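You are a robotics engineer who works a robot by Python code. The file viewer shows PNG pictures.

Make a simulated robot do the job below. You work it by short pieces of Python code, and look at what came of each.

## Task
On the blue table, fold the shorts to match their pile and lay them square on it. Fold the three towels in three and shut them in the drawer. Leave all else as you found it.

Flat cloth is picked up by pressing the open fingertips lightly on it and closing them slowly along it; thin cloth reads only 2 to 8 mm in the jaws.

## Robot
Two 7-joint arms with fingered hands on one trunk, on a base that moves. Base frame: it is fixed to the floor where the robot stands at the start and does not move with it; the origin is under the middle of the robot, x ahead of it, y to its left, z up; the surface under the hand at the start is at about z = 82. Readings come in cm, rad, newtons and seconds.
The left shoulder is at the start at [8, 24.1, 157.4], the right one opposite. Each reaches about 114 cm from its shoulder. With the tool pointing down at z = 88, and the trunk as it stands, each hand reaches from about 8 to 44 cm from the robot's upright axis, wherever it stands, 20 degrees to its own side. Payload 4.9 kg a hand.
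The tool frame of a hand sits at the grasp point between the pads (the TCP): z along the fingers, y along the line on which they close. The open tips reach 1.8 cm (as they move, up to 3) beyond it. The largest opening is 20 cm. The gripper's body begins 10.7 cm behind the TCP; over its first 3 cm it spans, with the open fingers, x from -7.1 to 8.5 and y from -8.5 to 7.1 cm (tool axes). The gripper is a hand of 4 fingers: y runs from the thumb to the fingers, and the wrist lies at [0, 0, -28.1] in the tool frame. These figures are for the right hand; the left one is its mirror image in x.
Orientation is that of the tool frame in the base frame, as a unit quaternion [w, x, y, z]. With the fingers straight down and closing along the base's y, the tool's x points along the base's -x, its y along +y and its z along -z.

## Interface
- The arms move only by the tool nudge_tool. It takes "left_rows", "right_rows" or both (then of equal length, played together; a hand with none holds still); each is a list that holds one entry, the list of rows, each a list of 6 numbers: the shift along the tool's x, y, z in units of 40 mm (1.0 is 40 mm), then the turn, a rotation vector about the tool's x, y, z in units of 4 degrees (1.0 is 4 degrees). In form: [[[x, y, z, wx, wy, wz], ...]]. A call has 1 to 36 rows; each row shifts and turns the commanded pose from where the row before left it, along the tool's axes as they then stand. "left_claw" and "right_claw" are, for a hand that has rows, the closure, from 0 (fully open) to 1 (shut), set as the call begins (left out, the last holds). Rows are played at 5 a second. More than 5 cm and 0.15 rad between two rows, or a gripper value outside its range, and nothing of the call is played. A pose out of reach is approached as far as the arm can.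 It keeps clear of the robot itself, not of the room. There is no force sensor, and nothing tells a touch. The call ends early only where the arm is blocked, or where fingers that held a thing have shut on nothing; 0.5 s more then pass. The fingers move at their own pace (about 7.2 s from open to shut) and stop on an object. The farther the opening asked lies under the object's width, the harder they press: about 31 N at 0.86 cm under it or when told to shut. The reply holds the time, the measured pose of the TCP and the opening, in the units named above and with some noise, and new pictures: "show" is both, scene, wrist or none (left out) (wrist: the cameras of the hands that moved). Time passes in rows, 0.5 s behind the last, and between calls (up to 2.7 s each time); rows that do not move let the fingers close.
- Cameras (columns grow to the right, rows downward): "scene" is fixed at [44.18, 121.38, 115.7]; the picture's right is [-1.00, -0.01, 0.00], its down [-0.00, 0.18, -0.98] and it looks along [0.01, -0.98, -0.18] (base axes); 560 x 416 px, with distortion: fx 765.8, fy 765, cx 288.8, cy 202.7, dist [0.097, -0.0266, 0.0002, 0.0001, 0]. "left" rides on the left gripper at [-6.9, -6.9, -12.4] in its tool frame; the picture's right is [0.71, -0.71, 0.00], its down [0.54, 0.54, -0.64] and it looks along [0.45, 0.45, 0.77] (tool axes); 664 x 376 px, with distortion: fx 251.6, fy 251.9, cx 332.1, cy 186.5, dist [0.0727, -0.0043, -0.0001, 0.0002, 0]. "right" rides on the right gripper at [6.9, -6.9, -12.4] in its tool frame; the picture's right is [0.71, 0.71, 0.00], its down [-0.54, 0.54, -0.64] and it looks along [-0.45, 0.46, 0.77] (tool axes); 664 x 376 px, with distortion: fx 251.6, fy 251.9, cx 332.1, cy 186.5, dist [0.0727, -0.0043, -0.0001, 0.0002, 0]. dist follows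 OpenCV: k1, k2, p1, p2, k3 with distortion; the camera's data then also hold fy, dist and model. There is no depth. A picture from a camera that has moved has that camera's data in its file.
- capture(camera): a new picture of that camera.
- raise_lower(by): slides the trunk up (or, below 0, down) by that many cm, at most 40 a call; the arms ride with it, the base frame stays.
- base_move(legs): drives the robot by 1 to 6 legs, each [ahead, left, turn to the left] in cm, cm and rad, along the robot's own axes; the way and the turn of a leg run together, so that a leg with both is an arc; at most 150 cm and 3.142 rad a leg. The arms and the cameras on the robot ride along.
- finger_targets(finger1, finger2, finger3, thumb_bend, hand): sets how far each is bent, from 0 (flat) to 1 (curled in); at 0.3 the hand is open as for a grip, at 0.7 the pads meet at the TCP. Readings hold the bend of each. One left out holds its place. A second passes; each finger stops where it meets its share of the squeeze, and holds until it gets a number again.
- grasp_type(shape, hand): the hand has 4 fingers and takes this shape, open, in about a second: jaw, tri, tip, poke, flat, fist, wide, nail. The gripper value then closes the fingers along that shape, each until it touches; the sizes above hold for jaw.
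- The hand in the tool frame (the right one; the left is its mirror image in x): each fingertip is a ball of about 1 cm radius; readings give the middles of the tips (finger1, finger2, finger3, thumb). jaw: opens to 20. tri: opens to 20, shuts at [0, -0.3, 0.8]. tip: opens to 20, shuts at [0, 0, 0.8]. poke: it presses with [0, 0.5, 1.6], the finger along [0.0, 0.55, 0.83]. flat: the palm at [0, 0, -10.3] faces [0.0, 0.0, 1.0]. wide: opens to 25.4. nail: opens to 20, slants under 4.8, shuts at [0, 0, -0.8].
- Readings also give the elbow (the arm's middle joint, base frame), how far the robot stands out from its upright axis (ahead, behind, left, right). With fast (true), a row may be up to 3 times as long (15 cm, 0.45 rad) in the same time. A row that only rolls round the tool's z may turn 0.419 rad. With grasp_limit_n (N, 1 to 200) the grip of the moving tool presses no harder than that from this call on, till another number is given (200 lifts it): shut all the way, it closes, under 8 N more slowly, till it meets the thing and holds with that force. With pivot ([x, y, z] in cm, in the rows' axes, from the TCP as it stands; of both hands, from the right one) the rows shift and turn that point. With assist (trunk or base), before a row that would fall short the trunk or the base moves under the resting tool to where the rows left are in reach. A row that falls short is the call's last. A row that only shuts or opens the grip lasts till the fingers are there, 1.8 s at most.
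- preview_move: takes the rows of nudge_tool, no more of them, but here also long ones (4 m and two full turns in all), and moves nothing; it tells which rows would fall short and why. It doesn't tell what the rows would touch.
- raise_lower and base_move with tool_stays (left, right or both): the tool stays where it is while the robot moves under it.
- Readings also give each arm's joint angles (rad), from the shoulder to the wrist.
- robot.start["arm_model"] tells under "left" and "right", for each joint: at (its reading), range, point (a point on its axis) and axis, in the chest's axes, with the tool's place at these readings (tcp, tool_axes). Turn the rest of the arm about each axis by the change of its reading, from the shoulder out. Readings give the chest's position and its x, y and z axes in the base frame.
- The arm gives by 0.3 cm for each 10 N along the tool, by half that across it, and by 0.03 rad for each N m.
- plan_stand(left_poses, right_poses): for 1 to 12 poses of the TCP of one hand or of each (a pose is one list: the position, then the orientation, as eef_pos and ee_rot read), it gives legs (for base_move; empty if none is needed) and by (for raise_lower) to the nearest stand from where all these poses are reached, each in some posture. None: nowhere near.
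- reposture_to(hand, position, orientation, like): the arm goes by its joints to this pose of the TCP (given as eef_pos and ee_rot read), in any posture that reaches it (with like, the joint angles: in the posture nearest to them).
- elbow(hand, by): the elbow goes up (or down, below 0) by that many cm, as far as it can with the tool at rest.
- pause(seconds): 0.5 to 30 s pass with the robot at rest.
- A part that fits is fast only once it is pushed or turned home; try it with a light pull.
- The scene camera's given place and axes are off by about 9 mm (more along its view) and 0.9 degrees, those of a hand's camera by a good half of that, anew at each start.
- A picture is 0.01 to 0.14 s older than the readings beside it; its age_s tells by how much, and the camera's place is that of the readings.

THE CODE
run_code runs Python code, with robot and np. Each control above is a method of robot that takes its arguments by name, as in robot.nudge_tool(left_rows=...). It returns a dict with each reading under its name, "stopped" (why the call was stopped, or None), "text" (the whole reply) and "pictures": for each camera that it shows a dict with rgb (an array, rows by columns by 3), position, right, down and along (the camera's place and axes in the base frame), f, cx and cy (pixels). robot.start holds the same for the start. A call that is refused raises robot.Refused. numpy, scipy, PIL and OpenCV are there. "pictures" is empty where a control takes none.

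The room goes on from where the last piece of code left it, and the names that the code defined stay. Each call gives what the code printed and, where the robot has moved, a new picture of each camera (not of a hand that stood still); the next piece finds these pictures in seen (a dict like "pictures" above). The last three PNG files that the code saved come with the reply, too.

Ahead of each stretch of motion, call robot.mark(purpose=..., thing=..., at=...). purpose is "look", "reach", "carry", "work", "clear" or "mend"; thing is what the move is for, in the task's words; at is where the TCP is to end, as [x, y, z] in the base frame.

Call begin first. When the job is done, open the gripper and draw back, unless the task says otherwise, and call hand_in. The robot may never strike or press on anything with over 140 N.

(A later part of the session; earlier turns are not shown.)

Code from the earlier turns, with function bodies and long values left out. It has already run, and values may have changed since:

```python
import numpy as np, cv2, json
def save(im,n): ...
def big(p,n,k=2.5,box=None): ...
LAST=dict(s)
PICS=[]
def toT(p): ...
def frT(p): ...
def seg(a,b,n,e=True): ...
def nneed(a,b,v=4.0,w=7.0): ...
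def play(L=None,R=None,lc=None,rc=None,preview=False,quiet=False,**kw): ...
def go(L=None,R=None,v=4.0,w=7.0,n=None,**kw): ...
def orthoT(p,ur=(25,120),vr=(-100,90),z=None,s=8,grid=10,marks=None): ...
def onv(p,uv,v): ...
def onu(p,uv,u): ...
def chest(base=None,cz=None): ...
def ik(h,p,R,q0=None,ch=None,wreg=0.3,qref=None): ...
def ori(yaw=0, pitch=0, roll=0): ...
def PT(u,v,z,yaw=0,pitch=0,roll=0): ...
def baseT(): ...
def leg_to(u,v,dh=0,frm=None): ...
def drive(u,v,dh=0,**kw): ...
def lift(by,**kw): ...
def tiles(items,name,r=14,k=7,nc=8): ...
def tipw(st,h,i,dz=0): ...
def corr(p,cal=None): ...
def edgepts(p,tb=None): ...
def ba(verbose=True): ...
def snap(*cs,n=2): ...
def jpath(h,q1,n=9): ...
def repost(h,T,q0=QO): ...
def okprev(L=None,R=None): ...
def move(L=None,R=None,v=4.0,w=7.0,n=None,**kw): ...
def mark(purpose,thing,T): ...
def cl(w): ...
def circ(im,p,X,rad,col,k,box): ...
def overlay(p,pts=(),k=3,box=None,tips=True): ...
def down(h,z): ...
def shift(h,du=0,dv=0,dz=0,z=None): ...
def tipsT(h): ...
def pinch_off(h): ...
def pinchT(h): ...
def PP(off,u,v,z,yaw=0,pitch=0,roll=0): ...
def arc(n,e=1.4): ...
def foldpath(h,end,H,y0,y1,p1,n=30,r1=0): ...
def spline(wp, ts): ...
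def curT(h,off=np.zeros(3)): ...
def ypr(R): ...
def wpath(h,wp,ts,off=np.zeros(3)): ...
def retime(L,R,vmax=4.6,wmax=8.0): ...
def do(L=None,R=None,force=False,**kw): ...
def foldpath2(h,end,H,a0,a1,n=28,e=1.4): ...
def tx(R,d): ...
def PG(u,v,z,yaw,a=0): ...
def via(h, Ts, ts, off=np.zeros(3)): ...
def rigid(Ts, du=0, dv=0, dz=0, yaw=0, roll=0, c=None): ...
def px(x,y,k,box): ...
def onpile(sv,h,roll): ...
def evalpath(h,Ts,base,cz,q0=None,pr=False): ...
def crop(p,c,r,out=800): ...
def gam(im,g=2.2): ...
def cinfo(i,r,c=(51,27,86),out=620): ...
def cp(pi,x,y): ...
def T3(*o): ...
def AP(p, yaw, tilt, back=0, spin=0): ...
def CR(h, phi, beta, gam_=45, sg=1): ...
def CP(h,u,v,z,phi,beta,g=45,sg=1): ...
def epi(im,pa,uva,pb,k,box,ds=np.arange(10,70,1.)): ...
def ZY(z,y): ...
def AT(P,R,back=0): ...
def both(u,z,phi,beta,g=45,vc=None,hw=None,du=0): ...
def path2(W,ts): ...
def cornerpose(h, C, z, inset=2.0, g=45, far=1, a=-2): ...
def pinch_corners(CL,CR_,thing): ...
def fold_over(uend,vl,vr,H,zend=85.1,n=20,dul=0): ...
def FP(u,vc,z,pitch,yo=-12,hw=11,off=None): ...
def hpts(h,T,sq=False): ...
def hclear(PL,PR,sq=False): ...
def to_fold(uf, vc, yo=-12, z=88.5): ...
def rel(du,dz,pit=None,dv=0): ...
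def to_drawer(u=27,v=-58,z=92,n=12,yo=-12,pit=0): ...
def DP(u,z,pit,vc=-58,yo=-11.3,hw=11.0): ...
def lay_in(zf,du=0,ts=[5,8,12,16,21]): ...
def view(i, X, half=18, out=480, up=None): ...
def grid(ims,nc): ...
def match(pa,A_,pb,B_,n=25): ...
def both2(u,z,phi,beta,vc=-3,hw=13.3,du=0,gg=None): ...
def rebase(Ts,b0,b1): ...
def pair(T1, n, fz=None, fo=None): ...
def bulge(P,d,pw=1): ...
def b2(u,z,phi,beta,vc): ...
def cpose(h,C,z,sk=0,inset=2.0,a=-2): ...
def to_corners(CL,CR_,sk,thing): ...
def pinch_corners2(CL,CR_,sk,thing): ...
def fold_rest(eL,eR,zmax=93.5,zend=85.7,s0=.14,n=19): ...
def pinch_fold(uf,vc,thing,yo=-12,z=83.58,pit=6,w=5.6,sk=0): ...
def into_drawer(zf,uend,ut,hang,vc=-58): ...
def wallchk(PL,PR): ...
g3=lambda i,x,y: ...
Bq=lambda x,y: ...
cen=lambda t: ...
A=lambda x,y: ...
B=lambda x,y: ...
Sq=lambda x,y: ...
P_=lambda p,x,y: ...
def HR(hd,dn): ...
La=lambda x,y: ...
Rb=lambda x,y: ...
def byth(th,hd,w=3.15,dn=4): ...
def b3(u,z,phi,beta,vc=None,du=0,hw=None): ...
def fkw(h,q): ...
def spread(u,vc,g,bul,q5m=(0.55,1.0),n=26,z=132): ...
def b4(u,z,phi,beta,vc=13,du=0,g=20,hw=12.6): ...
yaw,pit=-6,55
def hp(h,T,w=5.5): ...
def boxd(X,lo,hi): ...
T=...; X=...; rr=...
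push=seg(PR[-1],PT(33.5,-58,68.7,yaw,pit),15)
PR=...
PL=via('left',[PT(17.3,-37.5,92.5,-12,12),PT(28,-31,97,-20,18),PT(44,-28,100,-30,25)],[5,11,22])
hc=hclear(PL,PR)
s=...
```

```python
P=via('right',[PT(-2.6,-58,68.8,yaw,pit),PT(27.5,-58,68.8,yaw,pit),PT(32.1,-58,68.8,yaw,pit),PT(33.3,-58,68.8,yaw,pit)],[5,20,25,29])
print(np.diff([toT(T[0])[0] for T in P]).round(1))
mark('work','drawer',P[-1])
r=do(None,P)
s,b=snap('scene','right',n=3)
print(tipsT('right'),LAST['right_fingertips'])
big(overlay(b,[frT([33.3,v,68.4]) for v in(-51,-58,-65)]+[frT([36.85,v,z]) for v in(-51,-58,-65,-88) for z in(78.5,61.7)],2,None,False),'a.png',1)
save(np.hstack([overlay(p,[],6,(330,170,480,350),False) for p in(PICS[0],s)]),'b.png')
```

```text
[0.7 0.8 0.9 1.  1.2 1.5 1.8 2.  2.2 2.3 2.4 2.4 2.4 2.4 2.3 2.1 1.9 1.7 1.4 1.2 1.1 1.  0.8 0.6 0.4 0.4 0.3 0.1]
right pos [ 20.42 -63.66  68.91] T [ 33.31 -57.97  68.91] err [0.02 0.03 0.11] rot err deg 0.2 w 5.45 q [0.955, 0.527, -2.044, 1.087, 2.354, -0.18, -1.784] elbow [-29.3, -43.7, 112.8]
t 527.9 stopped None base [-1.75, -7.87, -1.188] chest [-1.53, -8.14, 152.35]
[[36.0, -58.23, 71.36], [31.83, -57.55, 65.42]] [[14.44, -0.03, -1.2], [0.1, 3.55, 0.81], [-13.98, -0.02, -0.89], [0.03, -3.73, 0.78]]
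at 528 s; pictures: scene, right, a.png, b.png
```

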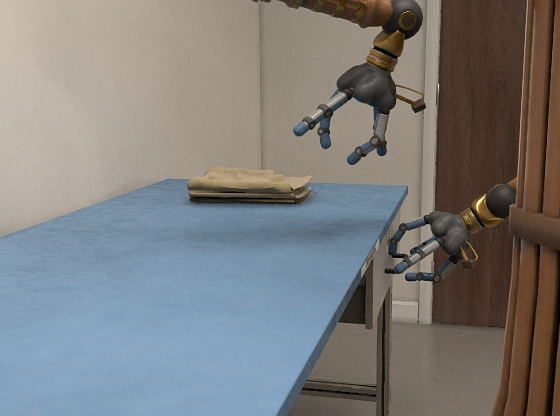

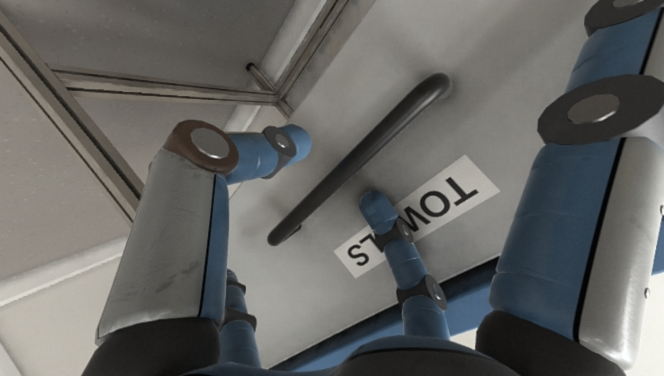

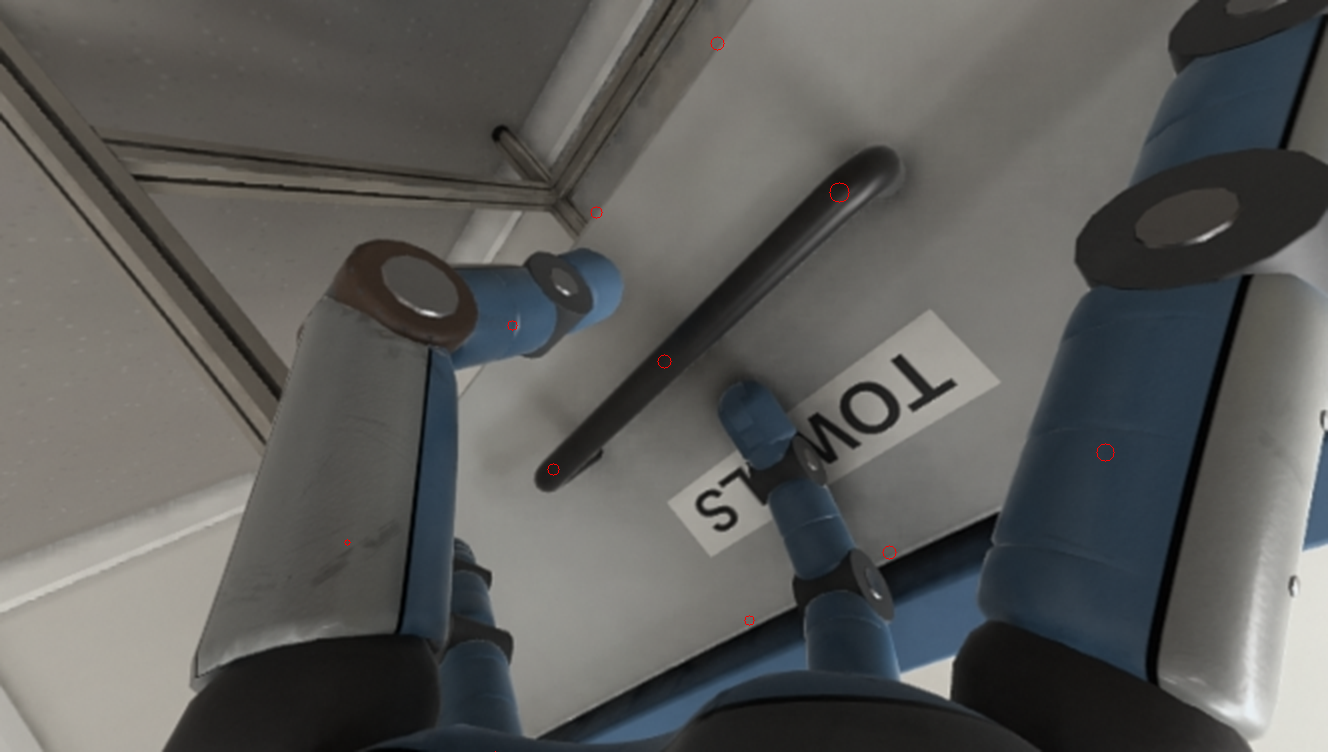

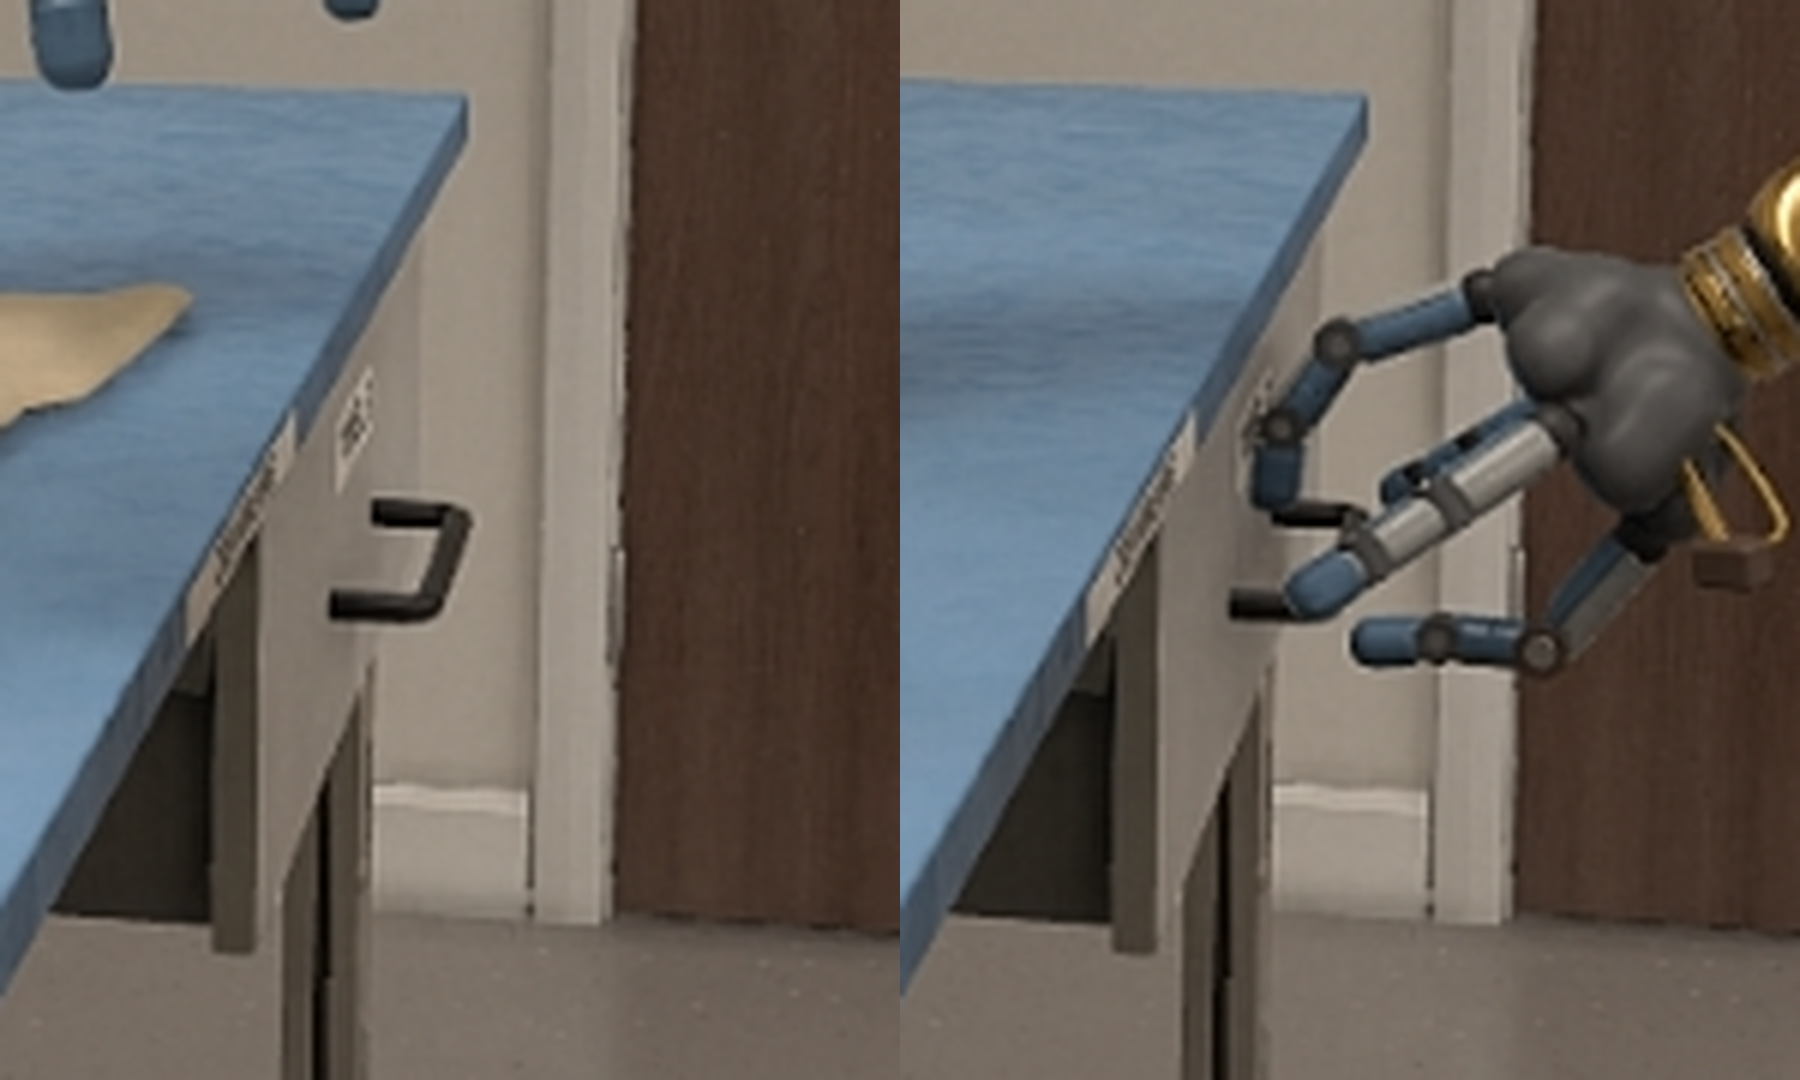

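```python
PR=via('right',[PT(29,-58,68.8,yaw,pit),PT(20,-59,73,-10,48),PT(10,-61,90,-22,28)],[4,10,22])
PL=via('left',[PT(42,-29,103,-33,25)],[22])
print(hclear(PL,PR).min(),evalpath('right',PR,baseT(),152.4),evalpath('left',PL,baseT(),152.4))
mark('clear','drawer',PR[-1])
r=do(PL+[PL[-1]]*3,PR+[PR[-1]]*3,lc=0,rc=0)
s,a,b=snap('scene','left','right',n=4)
save(np.hstack([overlay(p,[],6,(330,170,480,350),False) for p in(PICS[0],s)]),'b.png')
save(np.vstack([overlay(p,[],9,(170,150,330,215),False) for p in(PICS[0],s)]),'a.png')
cand=[i for i,p in enumerate(PICS) if p['rgb'].shape[0]==376 and abs(p['state']['clock']-503.5)<.3]
print(cand)
big(PICS[cand[0]],'c.png',5,(260,180,460,340))
```

```text
19.7 (np.float64(0.23), np.float64(0.0)) (np.float64(0.13), np.float64(0.0))
left pos [ 35.02 -37.12 102.83] T [ 42.02 -28.95 102.83] err [ 0.03  0.04 -0.17] rot err deg 0.4 w 19.92 q [0.817, 1.328, -2.241, 2.454, 0.726, -1.775, 2.192] elbow [62.3, -24.7, 139.1]
right pos [ -2.86 -61.78  89.98] T [ 10.15 -61.01  89.98] err [ 0.15 -0.04 -0.02] rot err deg 0.1 w 20.01 q [0.522, -0.23, -0.236, 2.065, 0.415, -1.676, -0.812] elbow [-19.3, -18.0, 107.9]
t 538.6 stopped None base [-1.74, -7.87, -1.188] chest [-1.47, -8.07, 152.35]
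[320, 321]
at 539 s; pictures: scene, right, left, b.png, a.png, c.png
```

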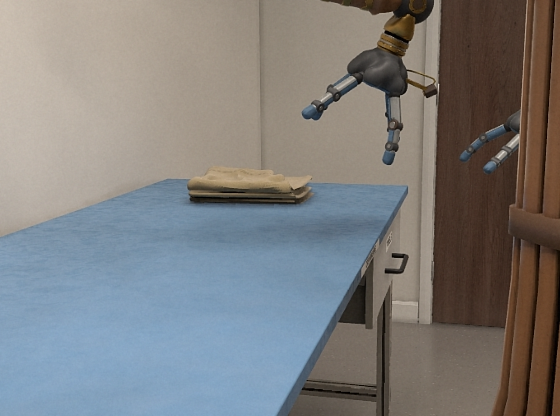

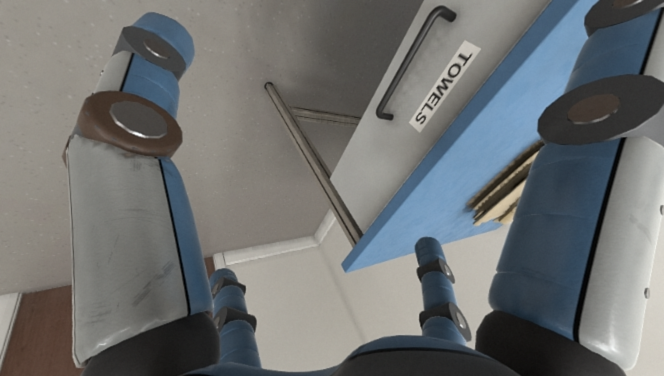

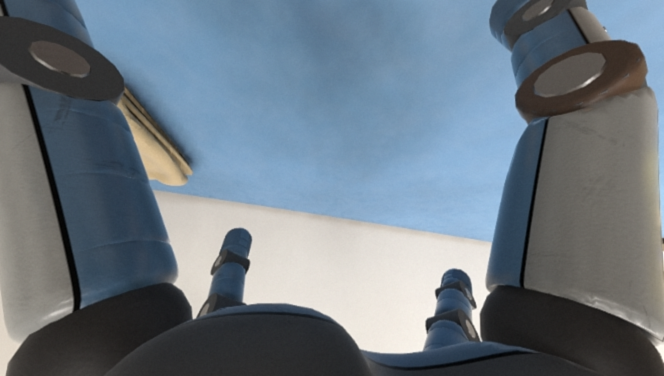

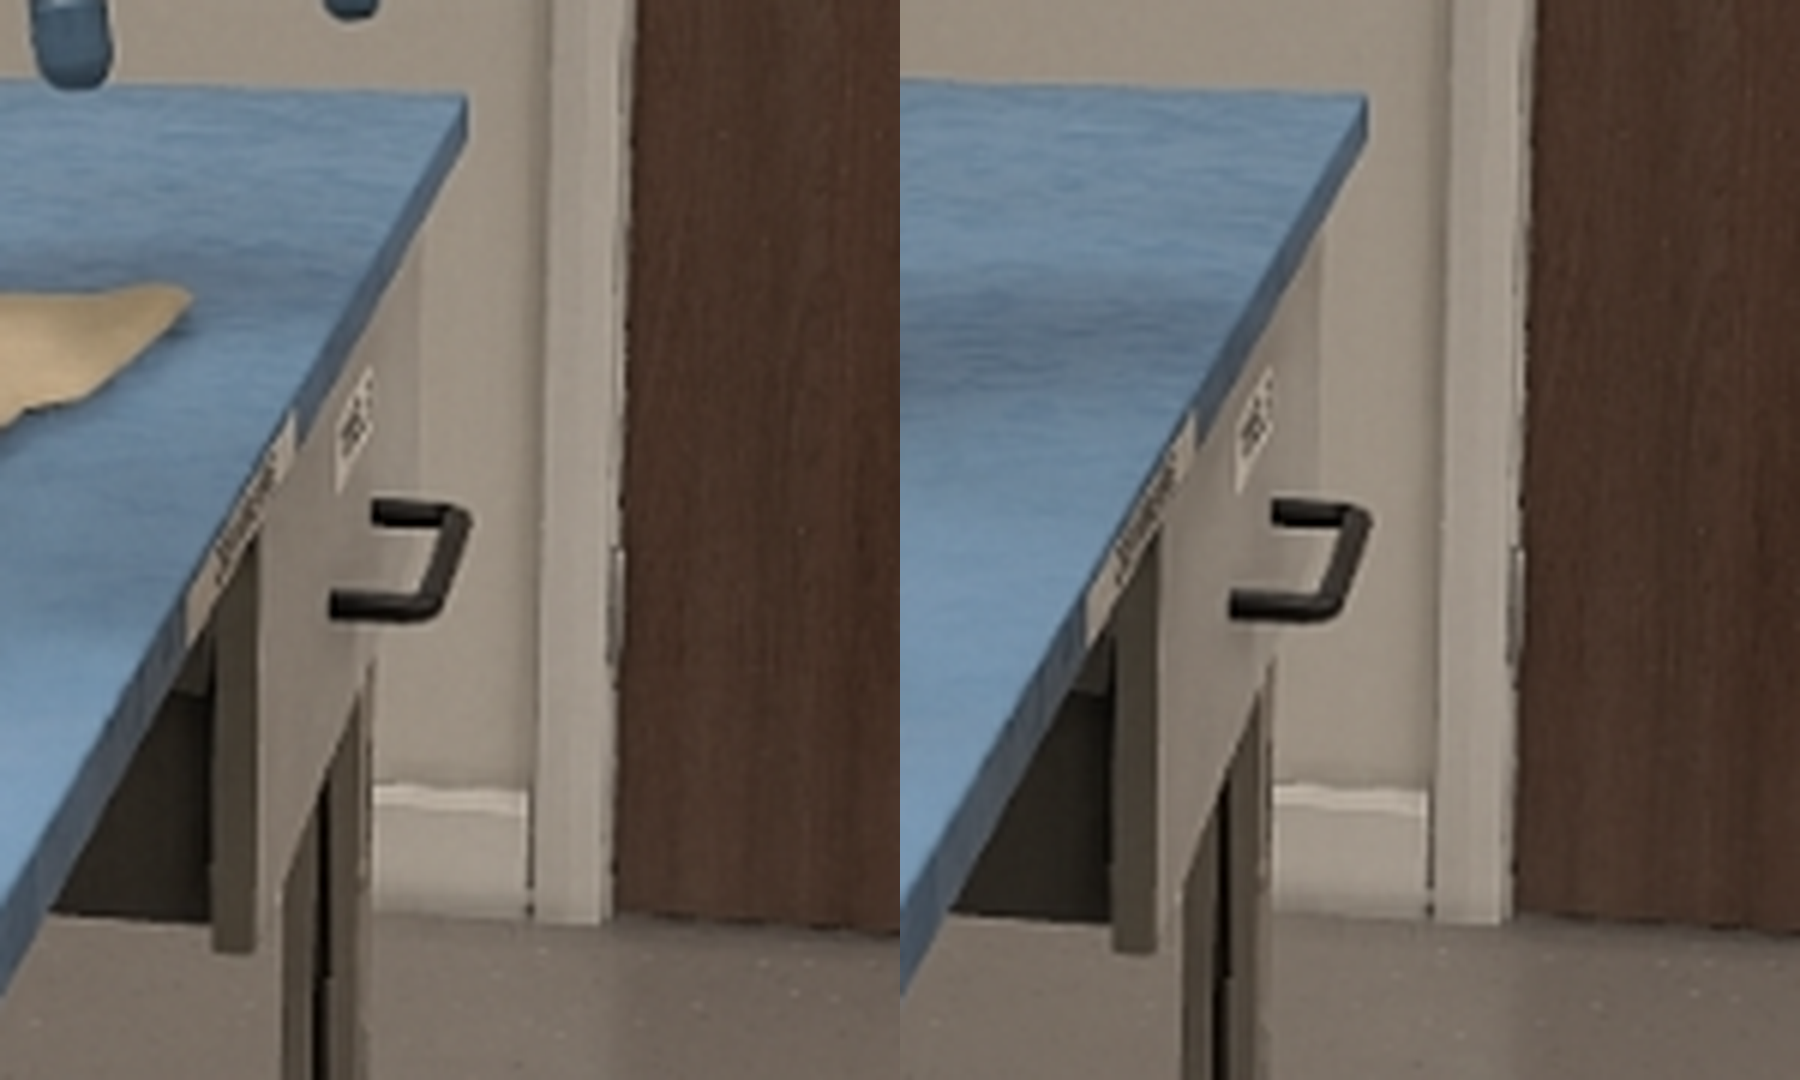

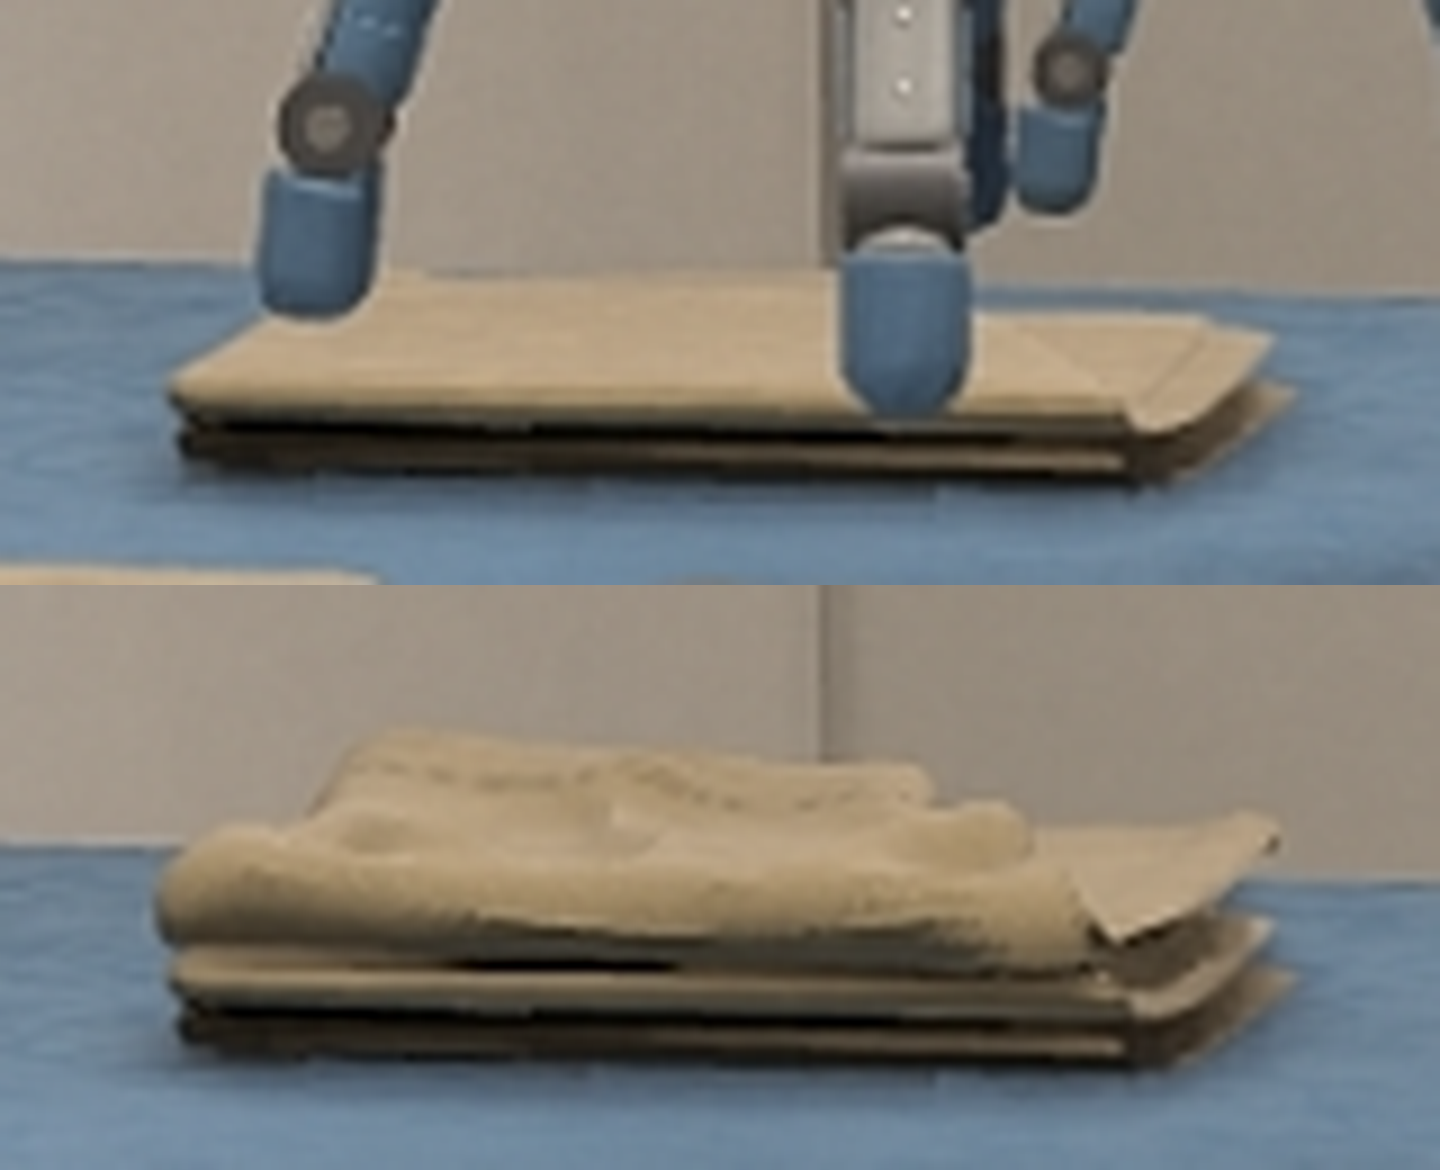

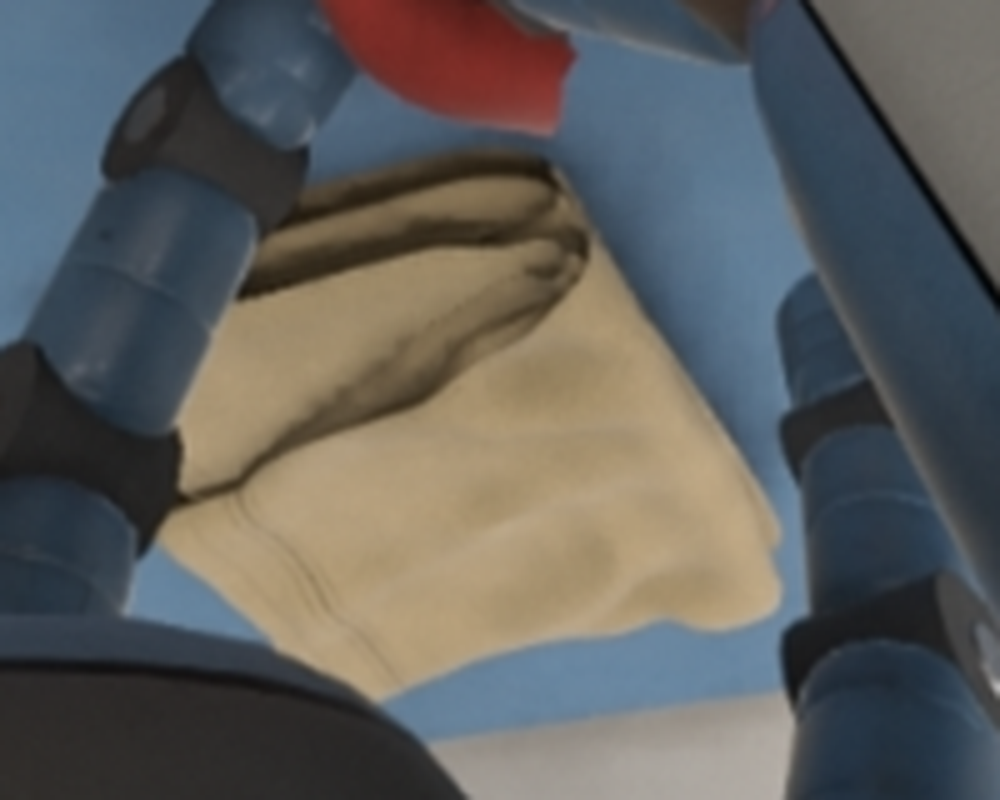

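Request:
hand_in()

```text
Handed in.
```

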